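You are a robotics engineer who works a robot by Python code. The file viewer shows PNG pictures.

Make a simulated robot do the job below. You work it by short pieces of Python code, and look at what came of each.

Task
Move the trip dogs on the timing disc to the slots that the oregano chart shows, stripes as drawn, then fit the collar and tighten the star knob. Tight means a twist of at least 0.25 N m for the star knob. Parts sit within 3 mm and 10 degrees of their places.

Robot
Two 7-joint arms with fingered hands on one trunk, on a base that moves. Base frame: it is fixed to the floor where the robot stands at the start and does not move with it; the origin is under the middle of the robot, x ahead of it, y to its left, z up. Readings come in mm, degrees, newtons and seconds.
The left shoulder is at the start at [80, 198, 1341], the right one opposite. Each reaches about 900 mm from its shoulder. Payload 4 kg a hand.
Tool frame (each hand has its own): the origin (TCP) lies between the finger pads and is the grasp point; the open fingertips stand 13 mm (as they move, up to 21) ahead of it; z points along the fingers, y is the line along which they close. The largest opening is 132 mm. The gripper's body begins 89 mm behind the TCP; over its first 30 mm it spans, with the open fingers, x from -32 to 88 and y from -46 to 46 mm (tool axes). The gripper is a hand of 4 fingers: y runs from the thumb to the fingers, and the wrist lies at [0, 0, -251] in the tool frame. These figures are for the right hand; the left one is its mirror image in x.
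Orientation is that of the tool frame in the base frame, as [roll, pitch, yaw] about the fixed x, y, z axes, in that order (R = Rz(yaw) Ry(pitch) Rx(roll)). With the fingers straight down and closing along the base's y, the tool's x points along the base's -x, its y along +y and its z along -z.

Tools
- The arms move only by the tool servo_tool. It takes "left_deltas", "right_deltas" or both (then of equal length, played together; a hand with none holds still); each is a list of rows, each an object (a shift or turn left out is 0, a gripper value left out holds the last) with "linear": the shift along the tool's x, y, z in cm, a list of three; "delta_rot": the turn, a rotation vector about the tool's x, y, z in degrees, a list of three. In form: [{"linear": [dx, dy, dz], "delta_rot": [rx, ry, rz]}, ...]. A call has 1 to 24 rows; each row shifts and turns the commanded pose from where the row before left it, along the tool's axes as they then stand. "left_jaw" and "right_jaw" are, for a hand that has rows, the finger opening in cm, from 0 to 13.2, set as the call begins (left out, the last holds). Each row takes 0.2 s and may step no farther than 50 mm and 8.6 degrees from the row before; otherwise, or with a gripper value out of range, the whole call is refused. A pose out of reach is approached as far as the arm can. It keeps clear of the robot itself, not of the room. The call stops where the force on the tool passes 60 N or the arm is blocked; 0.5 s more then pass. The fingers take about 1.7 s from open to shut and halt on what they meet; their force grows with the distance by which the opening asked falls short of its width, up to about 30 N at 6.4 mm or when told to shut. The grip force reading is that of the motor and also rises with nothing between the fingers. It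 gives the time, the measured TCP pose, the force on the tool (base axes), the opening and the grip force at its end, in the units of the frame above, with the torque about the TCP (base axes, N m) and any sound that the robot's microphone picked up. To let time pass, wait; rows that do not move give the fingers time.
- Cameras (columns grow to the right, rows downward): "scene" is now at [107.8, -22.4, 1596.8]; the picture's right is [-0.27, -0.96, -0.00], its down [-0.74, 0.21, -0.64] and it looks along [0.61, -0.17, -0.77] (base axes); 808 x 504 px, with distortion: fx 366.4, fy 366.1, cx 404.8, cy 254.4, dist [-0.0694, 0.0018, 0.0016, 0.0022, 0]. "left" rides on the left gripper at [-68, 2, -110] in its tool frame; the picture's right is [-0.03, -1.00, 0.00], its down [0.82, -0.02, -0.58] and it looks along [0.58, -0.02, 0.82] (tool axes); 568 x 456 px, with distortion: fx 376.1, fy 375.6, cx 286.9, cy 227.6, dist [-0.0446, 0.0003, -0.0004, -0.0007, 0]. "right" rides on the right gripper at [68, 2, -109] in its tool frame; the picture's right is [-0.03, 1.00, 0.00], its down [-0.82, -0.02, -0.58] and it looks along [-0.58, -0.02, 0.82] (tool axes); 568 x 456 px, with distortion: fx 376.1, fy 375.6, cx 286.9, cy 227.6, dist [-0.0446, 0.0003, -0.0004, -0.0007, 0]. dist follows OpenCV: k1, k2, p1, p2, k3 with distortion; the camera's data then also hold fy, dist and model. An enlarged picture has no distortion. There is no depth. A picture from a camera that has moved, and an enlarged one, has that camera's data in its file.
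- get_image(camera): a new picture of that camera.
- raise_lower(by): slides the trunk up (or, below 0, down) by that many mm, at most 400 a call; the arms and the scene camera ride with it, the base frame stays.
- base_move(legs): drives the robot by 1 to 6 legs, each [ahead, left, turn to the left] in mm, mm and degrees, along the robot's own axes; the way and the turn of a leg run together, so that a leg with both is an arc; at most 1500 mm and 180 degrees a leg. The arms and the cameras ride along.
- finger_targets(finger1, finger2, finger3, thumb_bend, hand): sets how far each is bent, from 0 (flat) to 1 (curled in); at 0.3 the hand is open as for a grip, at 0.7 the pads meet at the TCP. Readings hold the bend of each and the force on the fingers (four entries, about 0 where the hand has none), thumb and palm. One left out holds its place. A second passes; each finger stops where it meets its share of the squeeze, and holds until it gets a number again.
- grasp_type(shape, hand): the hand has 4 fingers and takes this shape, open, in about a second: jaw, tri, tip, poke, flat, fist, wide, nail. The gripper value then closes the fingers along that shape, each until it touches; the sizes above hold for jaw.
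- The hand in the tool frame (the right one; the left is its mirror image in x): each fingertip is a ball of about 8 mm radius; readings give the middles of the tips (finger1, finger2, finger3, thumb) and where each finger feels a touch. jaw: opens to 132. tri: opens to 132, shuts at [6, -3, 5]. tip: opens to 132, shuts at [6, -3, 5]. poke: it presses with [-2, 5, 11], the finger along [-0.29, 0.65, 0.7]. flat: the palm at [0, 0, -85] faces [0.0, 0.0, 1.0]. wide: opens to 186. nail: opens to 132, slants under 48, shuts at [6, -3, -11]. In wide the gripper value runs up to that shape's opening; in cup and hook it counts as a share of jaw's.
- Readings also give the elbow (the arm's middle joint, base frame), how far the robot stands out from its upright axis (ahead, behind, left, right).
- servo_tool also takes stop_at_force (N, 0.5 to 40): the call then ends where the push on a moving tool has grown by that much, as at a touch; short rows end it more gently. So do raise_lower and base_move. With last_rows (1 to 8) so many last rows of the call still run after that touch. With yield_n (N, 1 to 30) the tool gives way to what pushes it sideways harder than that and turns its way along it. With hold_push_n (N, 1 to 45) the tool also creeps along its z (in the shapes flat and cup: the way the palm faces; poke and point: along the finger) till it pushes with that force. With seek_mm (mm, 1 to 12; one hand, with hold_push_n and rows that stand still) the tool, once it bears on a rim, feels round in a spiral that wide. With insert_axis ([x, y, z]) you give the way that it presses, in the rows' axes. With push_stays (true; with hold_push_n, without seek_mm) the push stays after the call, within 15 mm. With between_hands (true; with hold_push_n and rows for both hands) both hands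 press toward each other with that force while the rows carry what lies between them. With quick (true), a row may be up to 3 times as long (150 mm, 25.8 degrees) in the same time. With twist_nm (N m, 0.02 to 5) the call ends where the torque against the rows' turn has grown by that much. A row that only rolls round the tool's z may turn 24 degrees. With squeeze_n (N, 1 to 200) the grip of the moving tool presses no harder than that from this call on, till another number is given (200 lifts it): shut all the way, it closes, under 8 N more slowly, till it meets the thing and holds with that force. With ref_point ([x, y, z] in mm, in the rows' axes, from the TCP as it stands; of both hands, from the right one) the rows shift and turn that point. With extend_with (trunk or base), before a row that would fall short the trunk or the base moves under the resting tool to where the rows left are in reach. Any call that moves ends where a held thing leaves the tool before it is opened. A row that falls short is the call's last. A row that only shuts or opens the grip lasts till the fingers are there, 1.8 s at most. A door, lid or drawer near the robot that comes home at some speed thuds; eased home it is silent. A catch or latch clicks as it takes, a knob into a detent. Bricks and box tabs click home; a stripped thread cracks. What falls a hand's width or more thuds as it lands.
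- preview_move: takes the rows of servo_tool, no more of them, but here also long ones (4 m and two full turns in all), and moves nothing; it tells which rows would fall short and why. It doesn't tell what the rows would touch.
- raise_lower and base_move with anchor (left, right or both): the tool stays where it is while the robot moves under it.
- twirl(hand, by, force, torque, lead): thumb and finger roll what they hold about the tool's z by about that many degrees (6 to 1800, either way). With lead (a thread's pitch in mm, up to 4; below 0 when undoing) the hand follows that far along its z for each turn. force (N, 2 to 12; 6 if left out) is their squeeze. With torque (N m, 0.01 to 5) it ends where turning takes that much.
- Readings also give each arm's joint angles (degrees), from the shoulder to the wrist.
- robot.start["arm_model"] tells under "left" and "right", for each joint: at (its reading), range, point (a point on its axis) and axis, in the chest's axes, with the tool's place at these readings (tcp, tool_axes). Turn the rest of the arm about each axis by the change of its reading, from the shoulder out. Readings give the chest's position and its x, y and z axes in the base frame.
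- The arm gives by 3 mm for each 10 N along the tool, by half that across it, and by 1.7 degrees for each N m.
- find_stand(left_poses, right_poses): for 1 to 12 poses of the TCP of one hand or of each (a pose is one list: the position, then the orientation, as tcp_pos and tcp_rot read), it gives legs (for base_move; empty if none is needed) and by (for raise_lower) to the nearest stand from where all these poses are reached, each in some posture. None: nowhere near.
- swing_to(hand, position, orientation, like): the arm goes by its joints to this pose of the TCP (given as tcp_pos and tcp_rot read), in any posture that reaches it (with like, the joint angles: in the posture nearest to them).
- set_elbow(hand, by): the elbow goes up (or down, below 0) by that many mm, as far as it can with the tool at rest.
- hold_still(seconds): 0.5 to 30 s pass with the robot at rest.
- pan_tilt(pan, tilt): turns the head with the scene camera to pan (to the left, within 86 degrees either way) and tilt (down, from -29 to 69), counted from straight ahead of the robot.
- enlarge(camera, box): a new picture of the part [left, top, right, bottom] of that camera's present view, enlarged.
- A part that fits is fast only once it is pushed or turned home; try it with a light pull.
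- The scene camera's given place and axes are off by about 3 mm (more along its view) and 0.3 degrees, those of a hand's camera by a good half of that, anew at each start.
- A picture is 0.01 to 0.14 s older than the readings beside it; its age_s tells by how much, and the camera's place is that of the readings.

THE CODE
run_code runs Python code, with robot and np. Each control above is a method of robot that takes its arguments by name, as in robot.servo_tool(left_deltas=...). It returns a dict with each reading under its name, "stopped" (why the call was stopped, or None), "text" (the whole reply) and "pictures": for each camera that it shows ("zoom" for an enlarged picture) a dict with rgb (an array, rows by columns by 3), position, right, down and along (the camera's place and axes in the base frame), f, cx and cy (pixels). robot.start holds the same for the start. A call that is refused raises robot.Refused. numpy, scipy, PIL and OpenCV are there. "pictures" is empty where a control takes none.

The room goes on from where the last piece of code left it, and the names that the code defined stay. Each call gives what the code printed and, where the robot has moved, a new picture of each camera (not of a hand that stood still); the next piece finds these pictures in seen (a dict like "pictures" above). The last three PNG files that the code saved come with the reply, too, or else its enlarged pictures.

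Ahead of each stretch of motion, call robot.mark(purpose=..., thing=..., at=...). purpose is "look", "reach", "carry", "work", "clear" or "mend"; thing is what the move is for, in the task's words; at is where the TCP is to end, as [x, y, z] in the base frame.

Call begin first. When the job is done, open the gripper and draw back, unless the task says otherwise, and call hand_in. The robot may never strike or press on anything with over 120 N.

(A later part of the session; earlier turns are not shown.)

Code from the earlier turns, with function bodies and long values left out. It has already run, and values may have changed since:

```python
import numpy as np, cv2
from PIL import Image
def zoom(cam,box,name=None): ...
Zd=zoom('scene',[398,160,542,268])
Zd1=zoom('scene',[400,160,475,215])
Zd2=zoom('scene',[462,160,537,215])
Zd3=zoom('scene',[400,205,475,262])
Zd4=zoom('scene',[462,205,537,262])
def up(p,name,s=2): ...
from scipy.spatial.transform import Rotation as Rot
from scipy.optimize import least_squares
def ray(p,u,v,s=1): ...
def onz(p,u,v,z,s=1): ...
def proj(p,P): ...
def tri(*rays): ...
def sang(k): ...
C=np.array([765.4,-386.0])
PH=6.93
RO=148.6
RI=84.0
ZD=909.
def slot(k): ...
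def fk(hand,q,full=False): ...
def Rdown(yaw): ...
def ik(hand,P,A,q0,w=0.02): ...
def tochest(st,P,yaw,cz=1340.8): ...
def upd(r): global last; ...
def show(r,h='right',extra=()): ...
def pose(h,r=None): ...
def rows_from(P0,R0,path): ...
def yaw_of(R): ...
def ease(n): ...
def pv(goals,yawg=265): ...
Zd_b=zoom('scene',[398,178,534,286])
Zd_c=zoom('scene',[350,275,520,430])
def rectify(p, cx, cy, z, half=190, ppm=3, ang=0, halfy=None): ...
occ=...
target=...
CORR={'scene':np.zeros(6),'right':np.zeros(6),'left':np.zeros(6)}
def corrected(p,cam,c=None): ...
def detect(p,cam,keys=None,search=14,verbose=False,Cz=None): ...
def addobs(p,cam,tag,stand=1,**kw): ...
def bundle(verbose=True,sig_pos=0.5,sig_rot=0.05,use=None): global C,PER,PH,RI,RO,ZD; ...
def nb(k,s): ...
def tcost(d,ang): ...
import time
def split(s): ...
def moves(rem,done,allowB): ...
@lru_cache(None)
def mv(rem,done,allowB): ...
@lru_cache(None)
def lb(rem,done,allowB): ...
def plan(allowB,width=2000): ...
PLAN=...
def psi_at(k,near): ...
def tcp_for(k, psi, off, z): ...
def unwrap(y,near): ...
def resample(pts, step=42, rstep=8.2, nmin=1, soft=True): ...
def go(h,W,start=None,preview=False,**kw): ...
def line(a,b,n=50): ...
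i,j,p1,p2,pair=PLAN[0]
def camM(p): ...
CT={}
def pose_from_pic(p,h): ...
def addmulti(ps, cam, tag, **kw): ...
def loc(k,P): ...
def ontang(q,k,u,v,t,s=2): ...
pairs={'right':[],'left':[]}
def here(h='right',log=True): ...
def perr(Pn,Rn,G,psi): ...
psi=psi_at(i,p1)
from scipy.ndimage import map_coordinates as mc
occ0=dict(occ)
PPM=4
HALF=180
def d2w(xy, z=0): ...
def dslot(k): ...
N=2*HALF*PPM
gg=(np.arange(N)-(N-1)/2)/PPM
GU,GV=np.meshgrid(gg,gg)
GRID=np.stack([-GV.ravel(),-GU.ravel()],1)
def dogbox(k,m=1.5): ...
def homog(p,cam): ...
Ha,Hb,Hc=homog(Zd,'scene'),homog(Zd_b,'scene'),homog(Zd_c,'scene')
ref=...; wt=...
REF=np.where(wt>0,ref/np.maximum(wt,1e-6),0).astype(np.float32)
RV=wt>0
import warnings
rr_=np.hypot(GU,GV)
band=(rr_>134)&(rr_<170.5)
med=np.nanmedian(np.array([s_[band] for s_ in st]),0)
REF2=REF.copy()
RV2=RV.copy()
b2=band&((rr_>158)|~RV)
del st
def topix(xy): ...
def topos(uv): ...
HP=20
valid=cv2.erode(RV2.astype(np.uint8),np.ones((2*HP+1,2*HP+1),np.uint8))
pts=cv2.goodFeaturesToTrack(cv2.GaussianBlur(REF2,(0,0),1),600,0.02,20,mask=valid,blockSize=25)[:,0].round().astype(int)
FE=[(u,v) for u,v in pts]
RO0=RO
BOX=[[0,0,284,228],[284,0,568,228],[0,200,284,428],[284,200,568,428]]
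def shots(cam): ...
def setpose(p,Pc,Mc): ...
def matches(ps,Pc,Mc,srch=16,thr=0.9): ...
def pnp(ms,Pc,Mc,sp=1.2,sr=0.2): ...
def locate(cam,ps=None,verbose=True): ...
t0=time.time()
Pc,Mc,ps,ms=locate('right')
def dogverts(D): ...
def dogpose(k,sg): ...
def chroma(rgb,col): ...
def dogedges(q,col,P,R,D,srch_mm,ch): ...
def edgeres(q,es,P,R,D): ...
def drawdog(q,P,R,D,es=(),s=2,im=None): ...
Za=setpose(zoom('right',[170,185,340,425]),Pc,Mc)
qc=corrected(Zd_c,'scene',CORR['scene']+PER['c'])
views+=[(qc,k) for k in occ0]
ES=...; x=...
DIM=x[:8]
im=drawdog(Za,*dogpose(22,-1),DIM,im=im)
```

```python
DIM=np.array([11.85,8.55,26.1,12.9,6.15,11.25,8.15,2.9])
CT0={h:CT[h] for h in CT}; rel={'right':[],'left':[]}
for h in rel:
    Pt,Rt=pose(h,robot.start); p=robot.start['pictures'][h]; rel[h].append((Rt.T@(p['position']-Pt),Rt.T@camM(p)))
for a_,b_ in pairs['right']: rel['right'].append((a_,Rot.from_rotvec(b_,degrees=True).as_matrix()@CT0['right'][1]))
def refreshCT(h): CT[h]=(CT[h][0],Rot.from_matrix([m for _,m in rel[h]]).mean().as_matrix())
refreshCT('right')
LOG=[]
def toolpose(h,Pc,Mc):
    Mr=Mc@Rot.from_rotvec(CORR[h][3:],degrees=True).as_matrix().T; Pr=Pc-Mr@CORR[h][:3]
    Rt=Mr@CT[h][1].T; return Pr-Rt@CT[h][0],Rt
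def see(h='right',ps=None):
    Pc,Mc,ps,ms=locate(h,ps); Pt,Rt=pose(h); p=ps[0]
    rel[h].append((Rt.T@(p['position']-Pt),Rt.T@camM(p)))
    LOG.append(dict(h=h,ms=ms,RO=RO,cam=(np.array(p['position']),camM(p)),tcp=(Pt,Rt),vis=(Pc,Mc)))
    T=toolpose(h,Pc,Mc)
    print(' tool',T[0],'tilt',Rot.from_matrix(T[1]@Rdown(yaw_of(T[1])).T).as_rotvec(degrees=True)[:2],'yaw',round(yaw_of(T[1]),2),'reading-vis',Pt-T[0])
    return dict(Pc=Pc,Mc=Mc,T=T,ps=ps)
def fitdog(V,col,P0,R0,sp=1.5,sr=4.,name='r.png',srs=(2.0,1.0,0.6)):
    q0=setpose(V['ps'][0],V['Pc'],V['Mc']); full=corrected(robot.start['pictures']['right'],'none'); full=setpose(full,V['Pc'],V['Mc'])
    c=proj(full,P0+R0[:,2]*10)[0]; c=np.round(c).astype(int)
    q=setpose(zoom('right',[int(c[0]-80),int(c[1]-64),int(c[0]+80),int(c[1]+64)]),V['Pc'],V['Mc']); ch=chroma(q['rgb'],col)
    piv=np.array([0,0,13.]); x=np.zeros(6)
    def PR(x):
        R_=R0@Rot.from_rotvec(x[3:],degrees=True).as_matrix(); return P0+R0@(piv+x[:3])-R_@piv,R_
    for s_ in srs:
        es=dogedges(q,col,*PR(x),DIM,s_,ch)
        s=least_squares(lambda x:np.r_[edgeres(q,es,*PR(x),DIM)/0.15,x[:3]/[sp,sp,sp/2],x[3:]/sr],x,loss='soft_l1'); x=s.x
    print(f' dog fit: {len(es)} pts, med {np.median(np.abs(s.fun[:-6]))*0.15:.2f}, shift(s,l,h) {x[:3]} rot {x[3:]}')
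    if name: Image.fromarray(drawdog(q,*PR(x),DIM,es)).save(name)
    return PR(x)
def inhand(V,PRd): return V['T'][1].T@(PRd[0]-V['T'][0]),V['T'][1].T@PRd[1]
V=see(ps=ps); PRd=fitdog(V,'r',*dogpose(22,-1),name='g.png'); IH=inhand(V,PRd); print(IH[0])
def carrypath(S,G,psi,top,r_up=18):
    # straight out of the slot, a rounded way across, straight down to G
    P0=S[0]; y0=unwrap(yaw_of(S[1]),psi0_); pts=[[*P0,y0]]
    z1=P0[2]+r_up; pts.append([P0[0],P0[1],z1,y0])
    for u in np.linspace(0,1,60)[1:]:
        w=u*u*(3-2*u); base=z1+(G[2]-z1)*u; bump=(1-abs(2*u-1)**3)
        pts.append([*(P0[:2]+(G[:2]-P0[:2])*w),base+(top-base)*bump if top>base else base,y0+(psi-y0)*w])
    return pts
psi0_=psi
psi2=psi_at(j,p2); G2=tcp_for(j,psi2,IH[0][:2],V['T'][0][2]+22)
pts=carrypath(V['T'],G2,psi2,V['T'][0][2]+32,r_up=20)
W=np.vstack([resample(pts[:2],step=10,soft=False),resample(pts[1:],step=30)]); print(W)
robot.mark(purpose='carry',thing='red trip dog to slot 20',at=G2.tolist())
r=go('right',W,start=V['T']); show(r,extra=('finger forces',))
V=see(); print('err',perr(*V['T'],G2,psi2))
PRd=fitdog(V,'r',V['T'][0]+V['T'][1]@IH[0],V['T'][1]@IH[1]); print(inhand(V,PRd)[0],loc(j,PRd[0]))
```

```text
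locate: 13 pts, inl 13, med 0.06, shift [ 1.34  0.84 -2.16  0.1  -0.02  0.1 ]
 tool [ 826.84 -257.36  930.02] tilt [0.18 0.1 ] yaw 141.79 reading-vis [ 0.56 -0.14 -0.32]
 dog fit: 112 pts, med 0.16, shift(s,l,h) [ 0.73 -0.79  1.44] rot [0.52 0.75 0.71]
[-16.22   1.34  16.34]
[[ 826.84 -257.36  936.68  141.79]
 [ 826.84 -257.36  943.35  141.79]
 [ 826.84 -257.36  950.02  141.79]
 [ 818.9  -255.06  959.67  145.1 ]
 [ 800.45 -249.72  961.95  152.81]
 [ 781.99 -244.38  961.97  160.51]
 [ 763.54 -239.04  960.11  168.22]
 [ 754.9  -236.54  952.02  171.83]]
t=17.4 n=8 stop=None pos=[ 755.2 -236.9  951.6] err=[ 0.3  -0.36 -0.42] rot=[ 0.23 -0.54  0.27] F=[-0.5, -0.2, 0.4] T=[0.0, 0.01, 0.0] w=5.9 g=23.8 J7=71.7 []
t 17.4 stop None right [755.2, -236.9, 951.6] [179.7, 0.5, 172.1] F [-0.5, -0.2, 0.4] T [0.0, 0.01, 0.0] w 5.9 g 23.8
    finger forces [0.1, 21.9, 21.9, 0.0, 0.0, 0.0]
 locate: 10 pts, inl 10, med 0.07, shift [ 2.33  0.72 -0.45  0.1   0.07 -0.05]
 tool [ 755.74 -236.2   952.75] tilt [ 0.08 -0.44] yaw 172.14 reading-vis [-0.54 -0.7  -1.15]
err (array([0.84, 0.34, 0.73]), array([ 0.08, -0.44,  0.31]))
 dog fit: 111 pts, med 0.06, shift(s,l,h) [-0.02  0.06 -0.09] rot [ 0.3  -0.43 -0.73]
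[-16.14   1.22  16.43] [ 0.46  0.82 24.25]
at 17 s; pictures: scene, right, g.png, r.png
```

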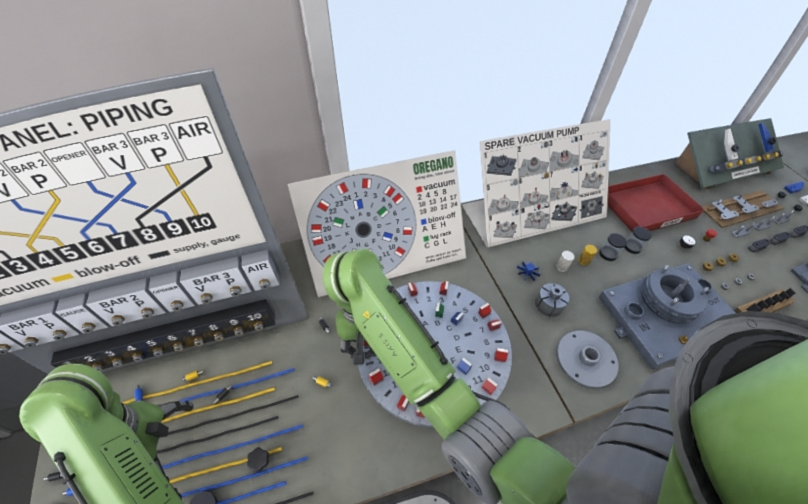

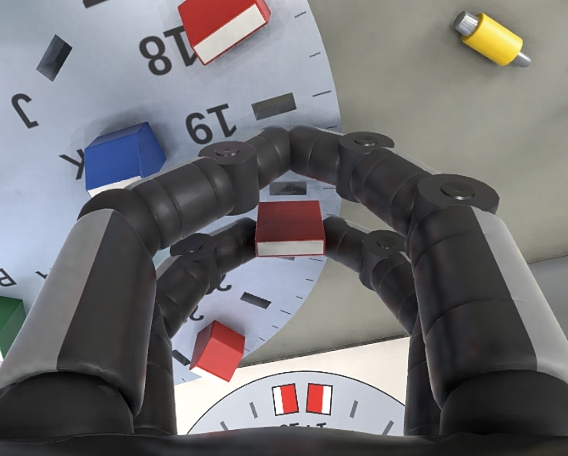

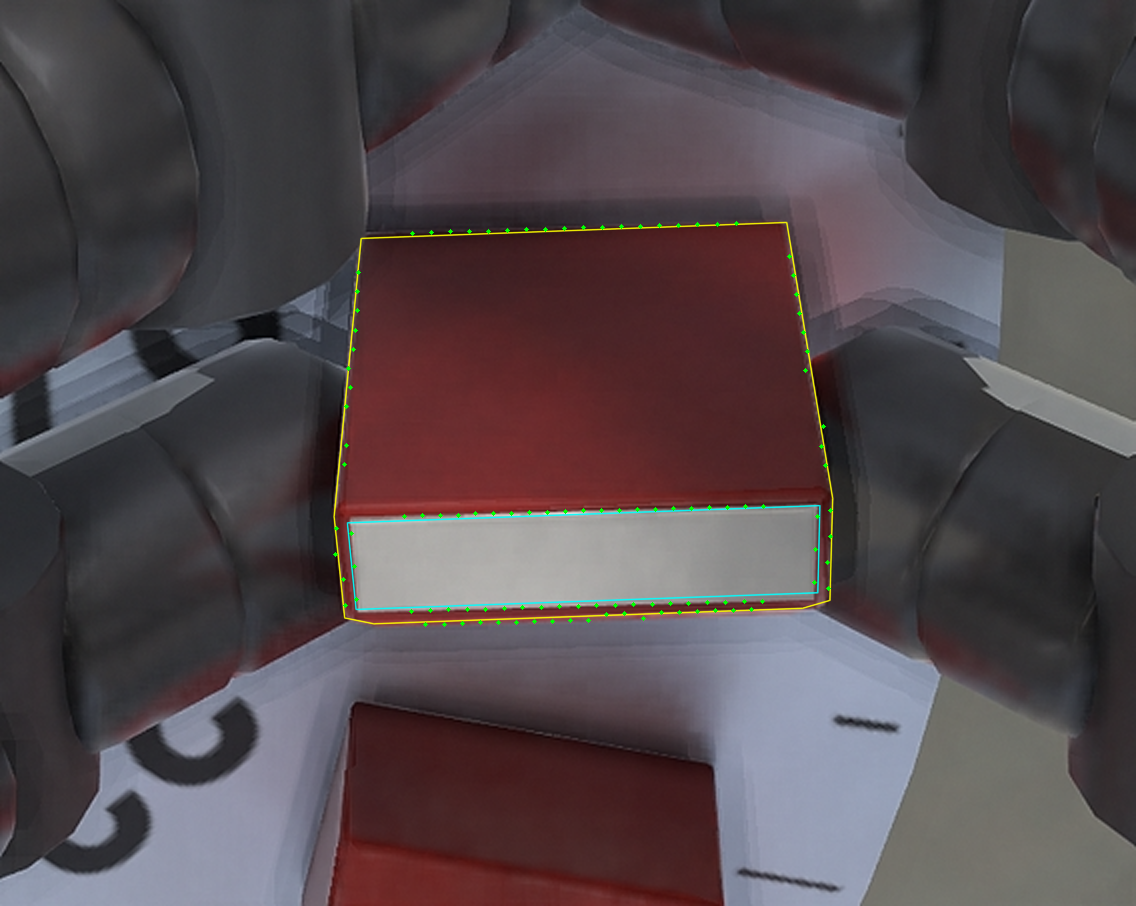

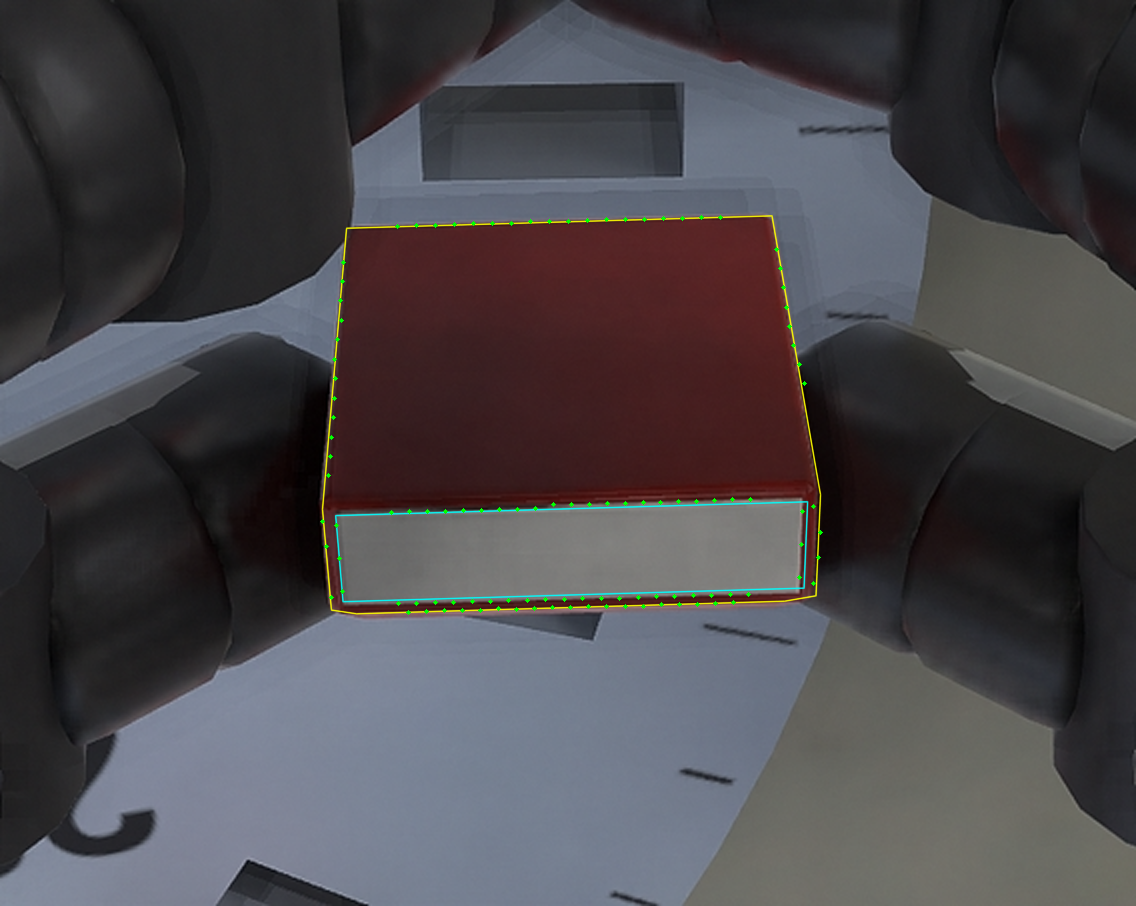

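```python
def insert(V,PRd,j,sg,over=1.5,force=8):
    T=V['T']; IH=inhand(V,PRd); Pg,Rg=dogpose(j,sg)
    dy=(np.degrees(np.arctan2(Rg[1,0],Rg[0,0])-np.arctan2(PRd[1][1,0],PRd[1][0,0]))+180)%360-180
    assert abs(dy)<8,dy
    psi=yaw_of(T[1])+dy; Rn=Rdown(psi); tang=IH[0]+IH[1]@np.array([0,0,-4.])
    G=Pg+[0,0,-4]-Rn@tang; h=T[0][2]-G[2]
    zs=np.r_[G[2]+h-min(4,h/4),np.linspace(G[2]+h-min(4,h/4),G[2]-over,5)[1:]]
    W=np.array([[*G[:2],z,psi] for z in zs])
    robot.mark(purpose='carry',thing=f'trip dog into slot {j}',at=G.tolist())
    r=go('right',W,start=T,stop_at_force=force); return r,G,psi
r,G,psi=insert(V,PRd,j,target[j][1]); show(r,extra=('finger forces',)); IH=inhand(V,PRd)
V=see(); print('err',perr(*V['T'],G,psi))
PRd=fitdog(V,'r',V['T'][0]+V['T'][1]@IH[0],V['T'][1]@IH[1]); print(inhand(V,PRd)[0],loc(j,PRd[0]))
```

```text
t=18.9 n=5 stop=None pos=[ 754.6 -237.1  929.1] err=[-0.36 -0.75  1.98] rot=[ 0.18 -0.13 -0.21] F=[-0.6, 0.6, 3.9] T=[0.0, -0.08, 0.02] w=5.9 g=23.5 J7=75.8 []
t 18.9 stop None right [754.6, -237.1, 929.1] [179.8, 0.1, 171.6] F [-0.6, 0.6, 3.9] T [0.0, -0.08, 0.02] w 5.9 g 23.5
    finger forces [0.0, 23.5, 23.5, 0.1, 0.0, 0.0]
 locate: 11 pts, inl 11, med 0.07, shift [ 1.66 -0.09 -0.35 -0.01  0.21 -0.02]
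 tool [ 754.78 -236.7   929.16] tilt [ 0.05 -0.02] yaw 171.61 reading-vis [-0.18 -0.4  -0.06]
err (array([-0.19, -0.35,  0.55]), array([ 0.05, -0.02, -0.2 ]))
 dog fit: 116 pts, med 0.10, shift(s,l,h) [0.11 0.16 0.75] rot [-0.73 -0.04  0.17]
[-16.01   1.23  15.68] [-0.33 -0.3   1.3 ]
at 19 s; pictures: scene, right, r.png
```

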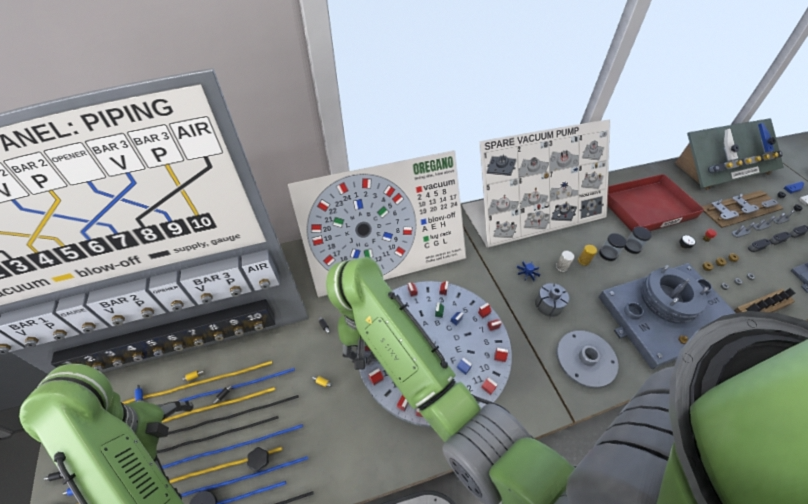

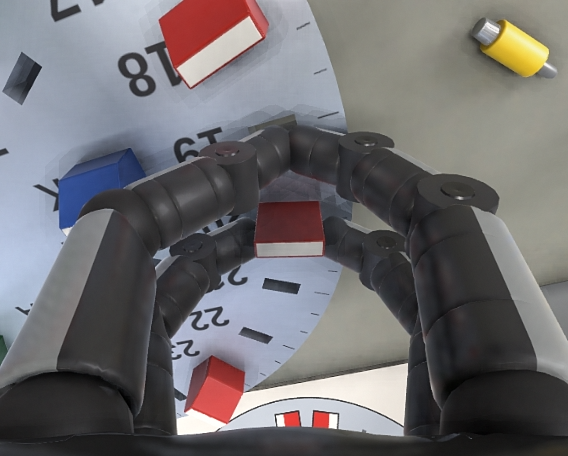

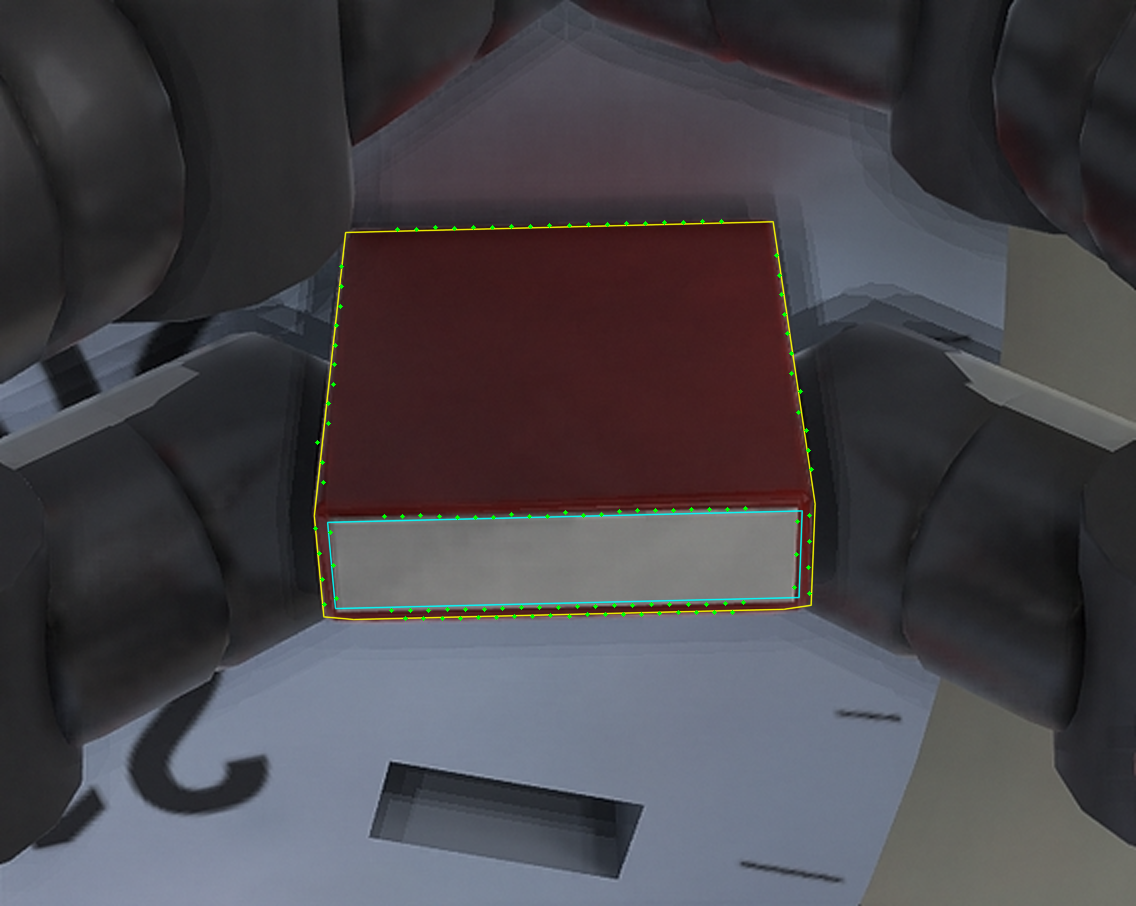

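```python
occ.pop(22); occ[20]=('r',-1)
from scipy.spatial import ConvexHull, cKDTree
def dogcloud():
    body,_=dogverts(DIM); hull=ConvexHull(body); pts=[]
    for s_ in hull.simplices:
        a,b,c=body[s_]
        for u in np.linspace(0,1,20):
            for v in np.linspace(0,1-u,max(1,int(20*(1-u)))): pts.append(a+(b-a)*u+(c-a)*v)
    return np.unique(np.round(np.array(pts),0),axis=0)
DC=dogcloud()
def world_cloud(skip=()):
    pts=[];lab=[]
    for k,(col,sg) in occ.items():
        if k in skip: continue
        P_,R_=dogpose(k,sg); pts.append(DC@R_.T+P_); lab+=[k]*len(DC)
    post=np.array([[C[0]+4*np.cos(a),C[1]+4*np.sin(a),ZD+z] for a in np.linspace(0,6.28,12) for z in range(0,27,2)])
    return np.vstack(pts+[post]),lab+['post']*len(post)
def fingerballs(yA,yB):
    out=[]
    for x,yt in((18,yA),(-18,yB)):
        for s_ in(1,-1):
            dy=10.6+(30-yt)*0.17
            t=np.array([x,s_*yt,5.3,8.3]);d=np.array([x,s_*(yt+dy),-16,10.]);p=np.array([x,s_*(yt+dy+7+(30-yt)*.3),-46,11.5])
            out+=[t+(d-t)*u for u in np.linspace(0,1,7)]+[d+(p-d)*u for u in np.linspace(0,1,6)[1:]]
    return np.array(out)
def clearance(W,yA,yB,skip=(),held=None):
    cl,lab=world_cloud(skip); tr=cKDTree(cl); B=fingerballs(yA,yB)
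    if held is not None:
        pts=np.vstack([DC[::5],[[s_,l,-12] for s_ in(-2.5,2.5) for l in(-7,0,7)]])@held[1].T+held[0]; B=np.vstack([B,np.c_[pts,np.zeros(len(pts))]])
    best=(99,None,None)
    for n_ in range(len(W)-1):
        for u in (0,.25,.5,.75,1):
            w=W[n_]+(W[n_+1]-W[n_])*u; d,ix=tr.query(B[:,:3]@Rdown(w[3]).T+w[:3]); d=d-B[:,3]; m=d.argmin()
            if d[m]<best[0]: best=(round(float(d[m]),1),lab[ix[m]],n_)
    return best
def archpath(P0,y0,G,psi,z1,z2,top):
    pts=[[*P0,y0]] 
    for u in np.linspace(0,1,80):
        w=0.5*u*u*(3-2*u)+0.5*u; base=z1+(z2-z1)*u; bump=np.sqrt(max(0,1-abs(2*u-1)**4))
        pts.append([*(P0[:2]+(G[:2]-P0[:2])*w),base+max(0,top-base)*bump,y0+(psi-y0)*w])
    pts.append([*G,psi]); return pts
GZ=19.3; OPEN=3.7
cur=dict(P=np.r_[V['T'][0][:2],G[2]-1.5],psi=yaw_of(V['T'][1]))
def reach(n,release=True,hover=0,run=True):
    i,j,p1,p2,pair=PLAN[n]; psi=psi_at(i,p1); G=tcp_for(i,psi,(18*pair,0),ZD+GZ+hover)
    pts=archpath(cur['P'],cur['psi'],G,psi,ZD+46,max(ZD+46,G[2]),ZD+54)
    W=resample(pts,step=24 if np.linalg.norm(G-cur['P'])<130 else 34)
    W0=np.vstack([[*cur['P'],cur['psi']],W]); cl=clearance(W0,26,26); print('rows',len(W),'clearance',cl)
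    if release: W=W0
    t=go('right',W,start=(cur['P'],Rdown(cur['psi'])),preview=True).split('\n')[0]
    if not run or cl[0]<1.5 or not t.startswith('every'): print('NOT RUN',t); return None
    robot.mark(purpose='reach',thing=f'trip dog in slot {i}',at=G.tolist())
    r=go('right',W,start=(cur['P'],Rdown(cur['psi'])),jaw=OPEN)
    V=see(); print(' err',perr(*V['T'],G,psi)); cur.update(P=V['T'][0],psi=unwrap(yaw_of(V['T'][1]),psi)); return V
V=reach(1)
if V: PRd=fitdog(V,'r',*dogpose(18,1)); print(inhand(V,PRd)[0])
```

```text
rows 8 clearance (4.1, 20, 0)
t=22.8 n=9 stop=None pos=[ 679.1 -255.7  930.9] err=[-0.53 -2.54 -0.58] rot=[ 0.28  0.11 -0.13] F=[-0.5, 0.4, 0.1] T=[0.02, 0.02, 0.01] w=37.7 g=0.1 J7=48.0 []
 locate: 16 pts, inl 16, med 0.05, shift [ 0.94  0.34 -0.75  0.22 -0.04  0.04]
 tool [ 679.72 -254.94  929.92] tilt [ 0.25 -0.06] yaw 201.84 reading-vis [-0.62 -0.76  0.98]
 err (array([ 0.09, -1.77, -1.56]), array([ 0.25, -0.06,  0.01]))
 dog fit: 95 pts, med 0.01, shift(s,l,h) [-0.42 -0.1   0.27] rot [0.34 0.05 0.45]
[-18.09   1.59  17.52]
at 23 s; pictures: scene, right, r.png
```

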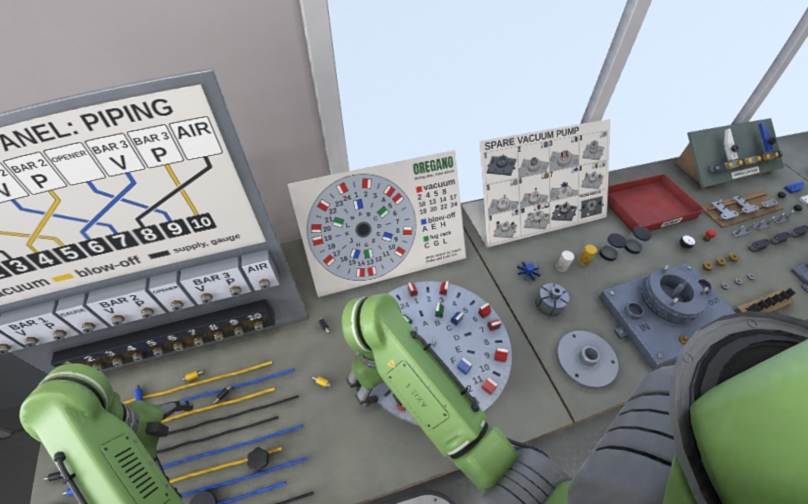

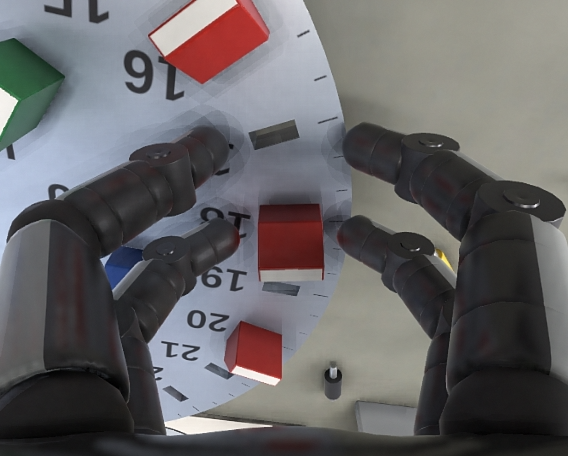

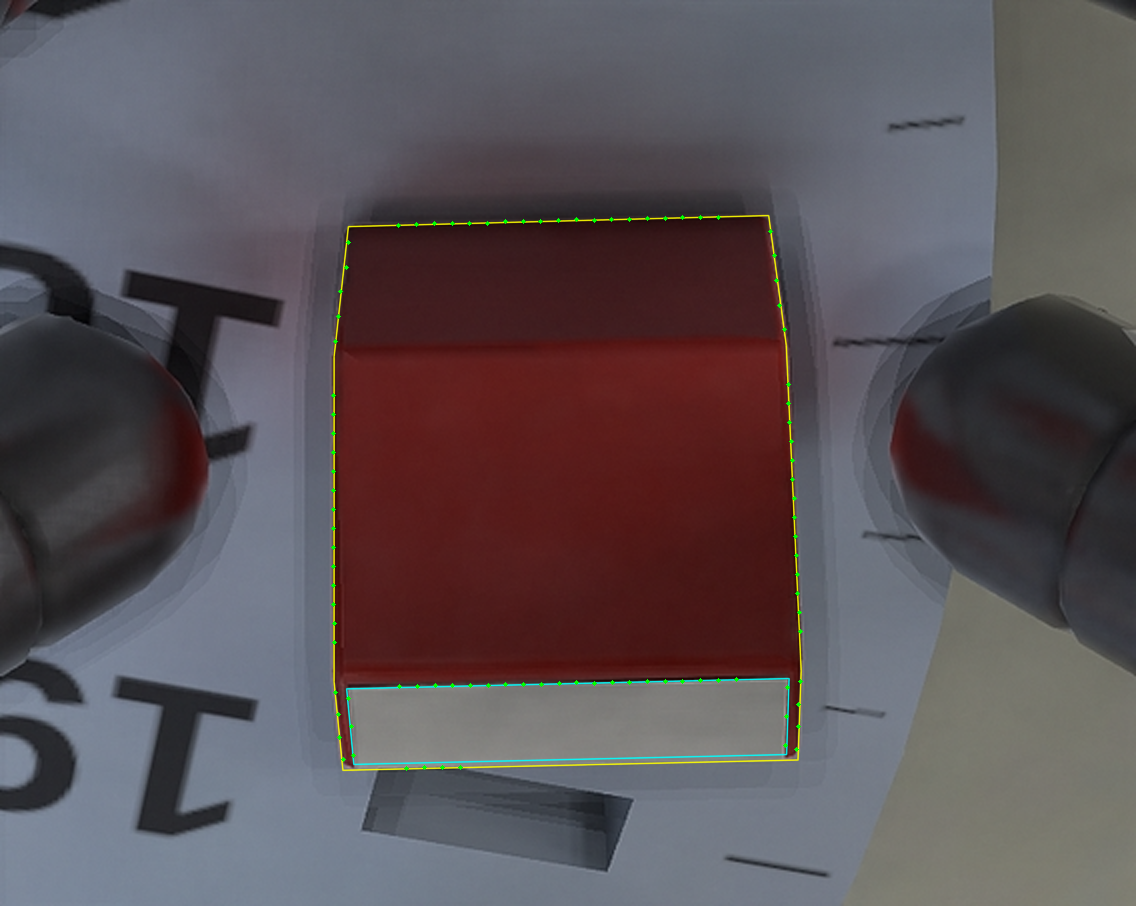

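```python
print('dog 20:'); _=fitdog(V,'r',*dogpose(20,-1),name=None)
YOFF=1.0; HOV=19
def carry(n,V,PRd):
    i,j,p1,p2,pair=PLAN[n]; col,sg=occ[i]; IH=inhand(V,PRd); IH=(IH[0]*[1,0.3,1]+[0,0.7*YOFF,-0.8],IH[1])
    T=V['T']; y0=unwrap(yaw_of(T[1]),p1); psi=psi_at(j,p2); z0=T[0][2]
    G=tcp_for(j,psi,IH[0][:2],z0+HOV); d=np.linalg.norm(G[:2]-T[0][:2])
    for top in (24,30,47):
        pts=archpath(T[0],y0,G,psi,z0+(17 if top<40 else 36),z0+(HOV if top<40 else 36),z0+top)
        W=resample(pts,step=(13 if d<50 else 18 if d<130 else 26),rstep=8.2)
        W=np.vstack([[*T[0],y0],W]); cl=clearance(W,*((17,5) if pair>0 else (5,17)),skip=(i,),held=IH)
        if cl[0]>4 and len(W)<=24 or top>40: break
    print('rows',len(W),'top',top,'clearance',cl)
    t=go('right',W[:24],start=T,preview=True).split('\n')[0]
    if cl[0]<1.5 or not t.startswith('every') or len(W)>24: print('NOT RUN',t); return None,None
    robot.mark(purpose='carry',thing=f'trip dog from slot {i} to slot {j}',at=G.tolist())
    r=go('right',W,start=(T[0],Rdown(y0)),jaw=0,squeeze_n=24); print(' fingers',r['right_finger forces'])
    occ.pop(i); V=see(); print(' err',perr(*V['T'],G,psi))
    PRd=fitdog(V,col,V['T'][0]+V['T'][1]@IH[0],V['T'][1]@IH[1]); print(' in hand',inhand(V,PRd)[0],'over slot',loc(j,PRd[0]))
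    return V,PRd
V,PRd=carry(1,V,PRd)
```

```text
dog 20:
 dog fit: 105 pts, med 0.08, shift(s,l,h) [0.28 0.86 0.63] rot [-0.21  0.97  0.31]
rows 7 top 24 clearance (16.9, 20, 5)
t=26.2 n=7 stop=None pos=[ 715.2 -241.1  948.9] err=[-0.13 -0.71 -0.02] rot=[ 0.05  0.41 -0.13] F=[-0.7, -0.2, 0.5] T=[0.03, 0.03, -0.03] w=4.1 g=24.0 J7=57.8 []
 fingers [0.1, 21.6, 21.6, 0.0, 0.0, 0.1]
 locate: 20 pts, inl 19, med 0.07, shift [ 0.26  0.09 -0.55  0.02  0.12  0.03]
 tool [ 715.29 -240.34  949.91] tilt [-0.04  0.54] yaw 186.7 reading-vis [-0.09 -0.76 -1.01]
 err (array([-0.04,  0.05,  0.98]), array([-0.04,  0.54, -0.13]))
 dog fit: 101 pts, med 0.09, shift(s,l,h) [-0.25 -0.5   0.55] rot [ 0.99 -0.58 -0.01]
 in hand [-17.98   0.9   16.17] over slot [-0.26 -0.3  21.39]
at 26 s; pictures: scene, right, r.png
```

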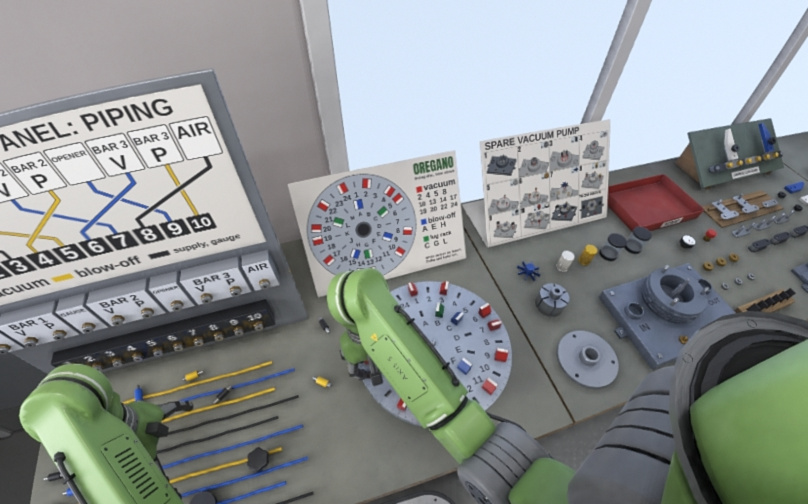

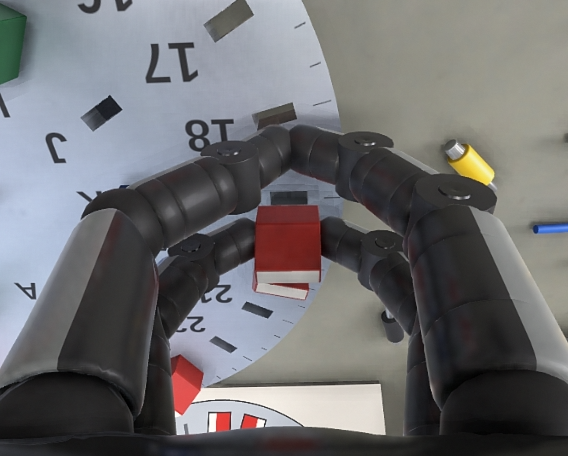

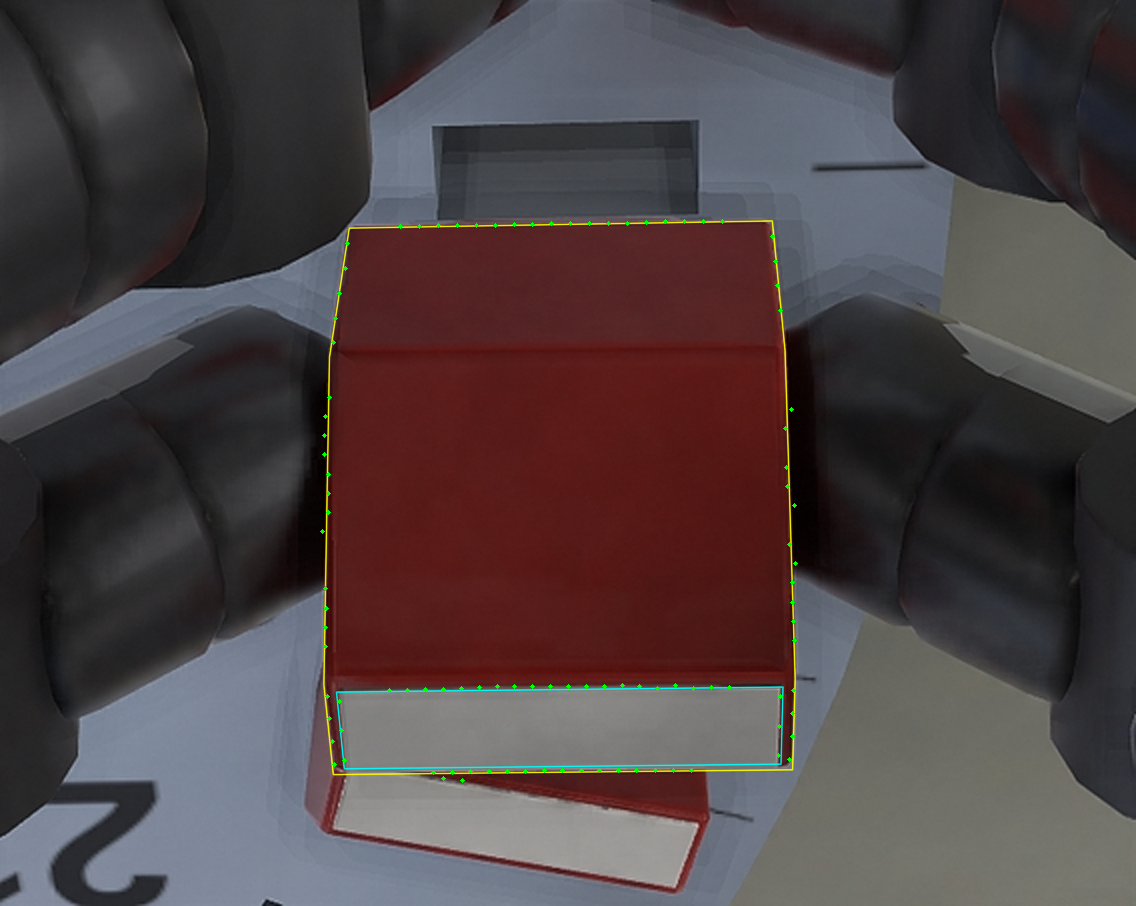

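```python
def put(n,V,PRd):
    i,j,p1,p2,pair=PLAN[n]; col,sg=target[j]; IH=inhand(V,PRd)
    l_=loc(j,PRd[0]); assert np.hypot(*l_[:2])<5 and l_[2]>14,l_
    r,G,psi=insert(V,PRd,j,sg,over=1.3)
    V=see(); PRd=fitdog(V,col,V['T'][0]+V['T'][1]@IH[0],V['T'][1]@IH[1],name='g.png'); l_=loc(j,PRd[0])
    tilt=np.degrees(np.arccos(PRd[1][2,2])); print(' seated at',l_,'tilt',round(tilt,1),'F',r['right_force'])
    ok=l_[2]<2.0 and np.hypot(*l_[:2])<1.8 and tilt<5 and r['stopped'] is None
    cur.update(P=np.r_[V['T'][0][:2],min(G[2]-0.6,V['T'][0][2])],psi=unwrap(yaw_of(V['T'][1]),p2))
    if ok: occ[j]=(col,sg)
    return ok,V,PRd
def reach(n,release=True,hover=0,run=True):
    i,j,p1,p2,pair=PLAN[n]; psi=psi_at(i,p1); G=tcp_for(i,psi,(18*pair,YOFF),ZD+GZ+hover)
    pts=archpath(cur['P'],cur['psi'],G,psi,ZD+46,max(ZD+46,G[2]),ZD+54)
    W=resample(pts,step=24 if np.linalg.norm(G-cur['P'])<130 else 34)
    W0=np.vstack([[*cur['P'],cur['psi']],W]); cl=clearance(W0,26,26); print('rows',len(W),'clearance',cl)
    if release: W=W0
    t=go('right',W[:24],start=(cur['P'],Rdown(cur['psi'])),preview=True).split('\n')[0]
    if not run or cl[0]<1.5 or not t.startswith('every') or len(W)>24: print('NOT RUN',t); return None,None
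    robot.mark(purpose='reach',thing=f'trip dog in slot {i}',at=G.tolist())
    r=go('right',W,start=(cur['P'],Rdown(cur['psi'])),jaw=OPEN)
    V=see(); print(' err',perr(*V['T'],G,psi)); cur.update(P=V['T'][0],psi=unwrap(yaw_of(V['T'][1]),psi))
    PRd=fitdog(V,occ[i][0],*dogpose(i,occ[i][1])); print(' dog in tool',inhand(V,PRd)[0])
    return V,PRd
ok,V,PRd=put(1,V,PRd)
if ok: V,PRd=reach(2)
```

```text
t=27.7 n=5 stop=None pos=[ 713.8 -239.5  928.7] err=[-1.57  0.55  1.65] rot=[ 0.37 -0.56  0.2 ] F=[0.0, -0.3, 5.1] T=[-0.06, -0.08, 0.0] w=4.2 g=24.0 J7=62.7 []
 locate: 22 pts, inl 21, med 0.09, shift [ 1.79  0.89 -1.3  -0.    0.09 -0.06]
 tool [ 715.09 -239.54  928.77] tilt [ 0.28 -0.55] yaw 186.7 reading-vis [-1.29  0.04 -0.07]
 dog fit: 105 pts, med 0.09, shift(s,l,h) [-0.13  0.06  0.8 ] rot [-1.06  0.66 -0.53]
 seated at [ 0.41 -0.37  1.4 ] tilt 0.4 F [0.0, -0.3, 5.1]
rows 9 clearance (4.7, 16, 8)
t=31.2 n=10 stop=None pos=[ 647.6 -278.3  931.1] err=[-0.35 -0.2  -0.38] rot=[ 0.21 -0.55 -0.33] F=[0.3, -0.3, 0.0] T=[0.03, 0.0, 0.03] w=38.0 g=0.1 J7=20.0 []
 locate: 6 pts, inl 6, med 0.06, shift [ 0.09  2.82 -0.17 -0.03  0.02  0.01]
 tool [ 648.16 -277.1   930.19] tilt [ 0.11 -0.47] yaw 231.51 reading-vis [-0.56 -1.2   0.91]
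 err (array([ 0.21,  1.  , -1.3 ]), array([ 0.11, -0.47, -0.32]))
 dog fit: 117 pts, med 0.20, shift(s,l,h) [ 0.56 -0.13  1.28] rot [-0.03  0.15  0.09]
 dog in tool [19.55  0.67 16.6 ]
at 31 s; pictures: scene, right, g.png, r.png
```

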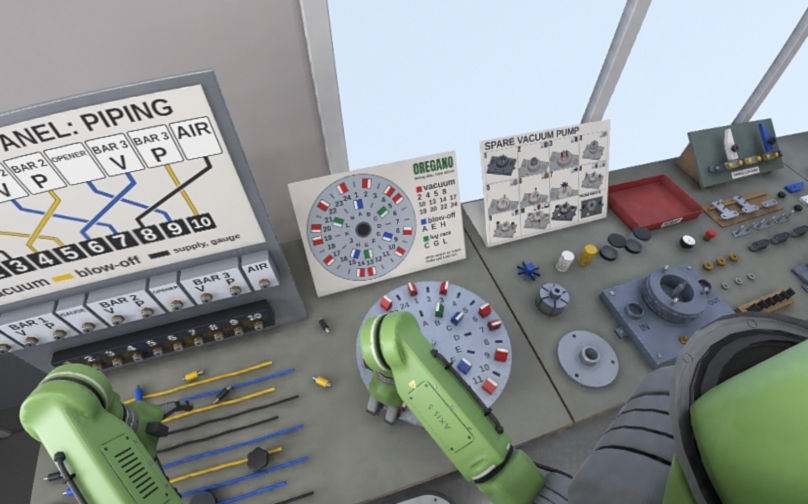

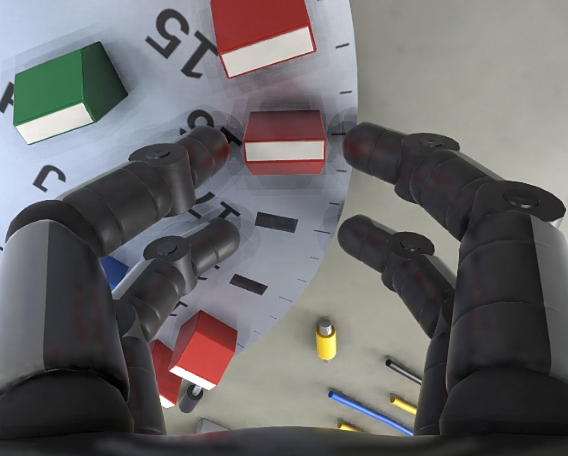

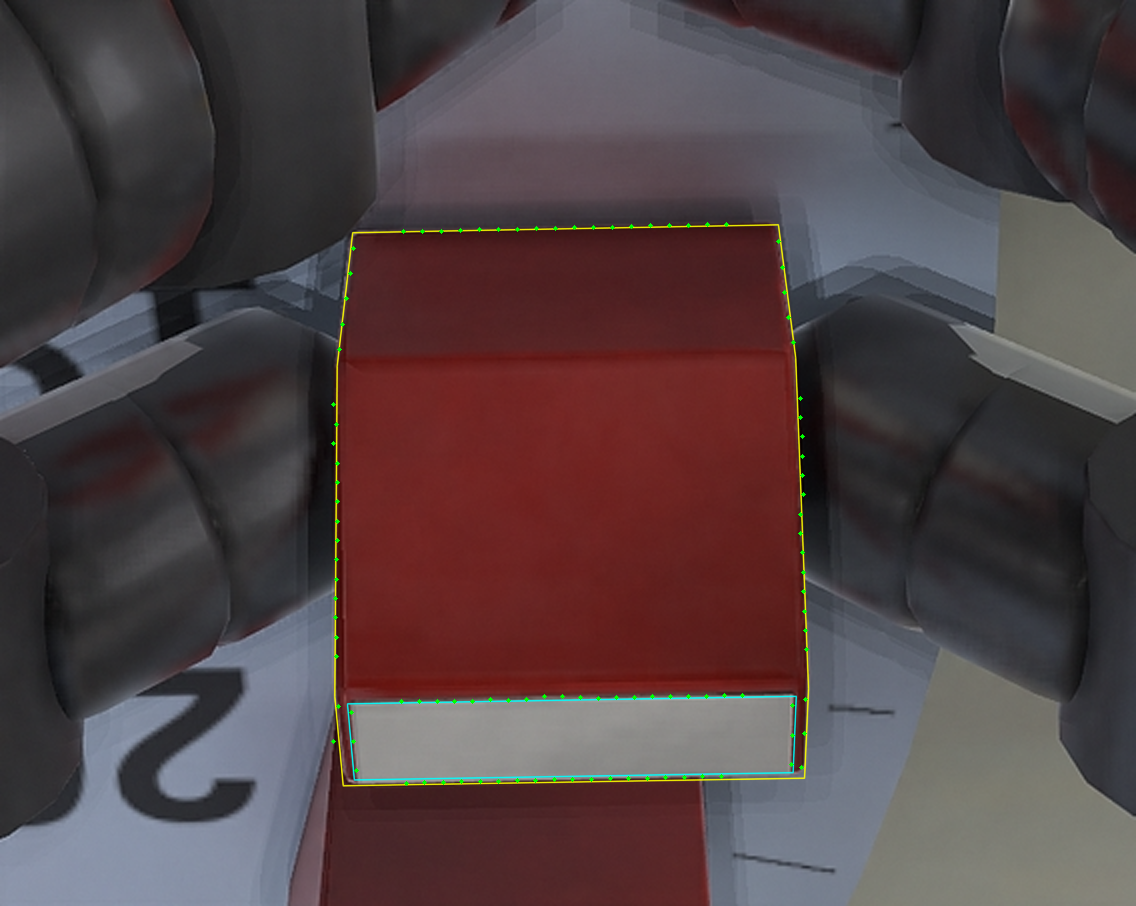

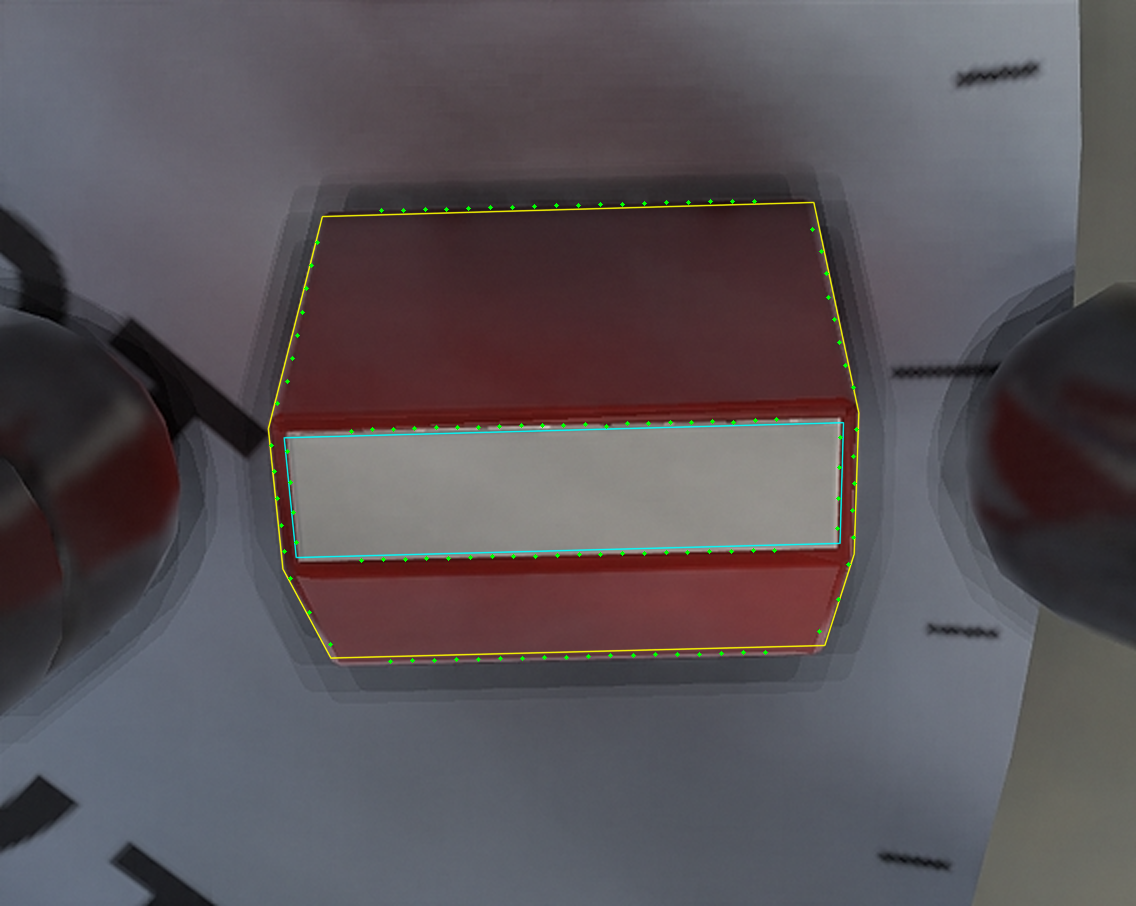

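```python
Za=setpose(zoom('right',[205,78,365,206]),V['Pc'],V['Mc']); Zb=setpose(zoom('right',[180,0,340,100]),V['Pc'],V['Mc']); Zh=setpose(zoom('right',[0,30,160,158]),V['Pc'],V['Mc']); Zi=setpose(zoom('right',[140,290,280,402]),V['Pc'],V['Mc'])
views=[(Za,16),(Zb,15),(Zh,'H')]
x=np.r_[DIM,np.zeros(3*len(views))]
def pr_(x,n_,k):
    P_,R_=dogpose(k,occ[k][1]); return P_+np.r_[x[8+3*n_:10+3*n_],0],R_@Rot.from_euler('z',x[10+3*n_],degrees=True).as_matrix()
for sr in (1.2,0.8,0.5):
    ES=[dogedges(q,occ[k][0],*pr_(x,n_,k),x[:8],sr,chroma(q['rgb'],occ[k][0])) for n_,(q,k) in enumerate(views)]
    x=least_squares(lambda x:np.r_[np.concatenate([edgeres(q,ES[n_],*pr_(x,n_,k),x[:8])/0.1 for n_,(q,k) in enumerate(views)]),x[8:]/0.1,(x[:8]-DIM)/1.0],x,loss='soft_l1').x; print(x)
DIM=x[:8]; DC=dogcloud()
print('19:');_=fitdog(V,'r',*dogpose(19,1),name=None)
PRd=fitdog(V,'r',*dogpose(16,-1),name=None)
V,PRd=carry(2,V,PRd)
```

```text
[11.87  8.86 26.29 12.97  6.2  11.26  8.5   2.82 -0.05  0.07  0.01 -0.14  0.01 -0.   -0.03 -0.06  0.01]
[11.87  8.85 26.28 12.95  6.19 11.26  8.5   2.82 -0.04  0.07 -0.01 -0.14  0.01 -0.   -0.02 -0.07  0.01]
[11.87  8.85 26.27 12.95  6.21 11.26  8.5   2.82 -0.05  0.08  0.01 -0.14  0.01 -0.   -0.02 -0.06  0.01]
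19:
 dog fit: 104 pts, med 0.03, shift(s,l,h) [ 0.92  0.67 -0.15] rot [ 0.38 -1.03  0.34]
 dog fit: 120 pts, med 0.04, shift(s,l,h) [-0.05 -0.1  -0.06] rot [-0.03  0.   -0.  ]
rows 7 top 24 clearance (17.0, 15, 0)
t=33.7 n=7 stop=None pos=[ 679.3 -255.1  949.3] err=[ 0.35 -0.68  0.11] rot=[-0.1  -0.2   0.17] F=[-0.4, 0.0, -0.2] T=[-0.02, -0.01, 0.0] w=0.1 g=3.6 J7=30.4 []
 fingers [0.0, 0.0, 0.1, 0.1, 0.1, 0.1]
 locate: 18 pts, inl 18, med 0.06, shift [ 0.55  0.8  -1.2   0.01  0.11 -0.01]
 tool [ 679.88 -254.55  949.42] tilt [-0.15 -0.23] yaw 217.01 reading-vis [-0.58 -0.55 -0.12]
 err (array([ 0.94, -0.13,  0.23]), array([-0.15, -0.23,  0.18]))
 dog fit: 3 pts, med 0.10, shift(s,l,h) [ 1.73 -0.04 -0.15] rot [-0.75 -0.66 -1.51]
 in hand [20.87  1.09 17.27] over slot [-0.61 -1.18 19.93]
at 34 s; pictures: scene, right, r.png
```

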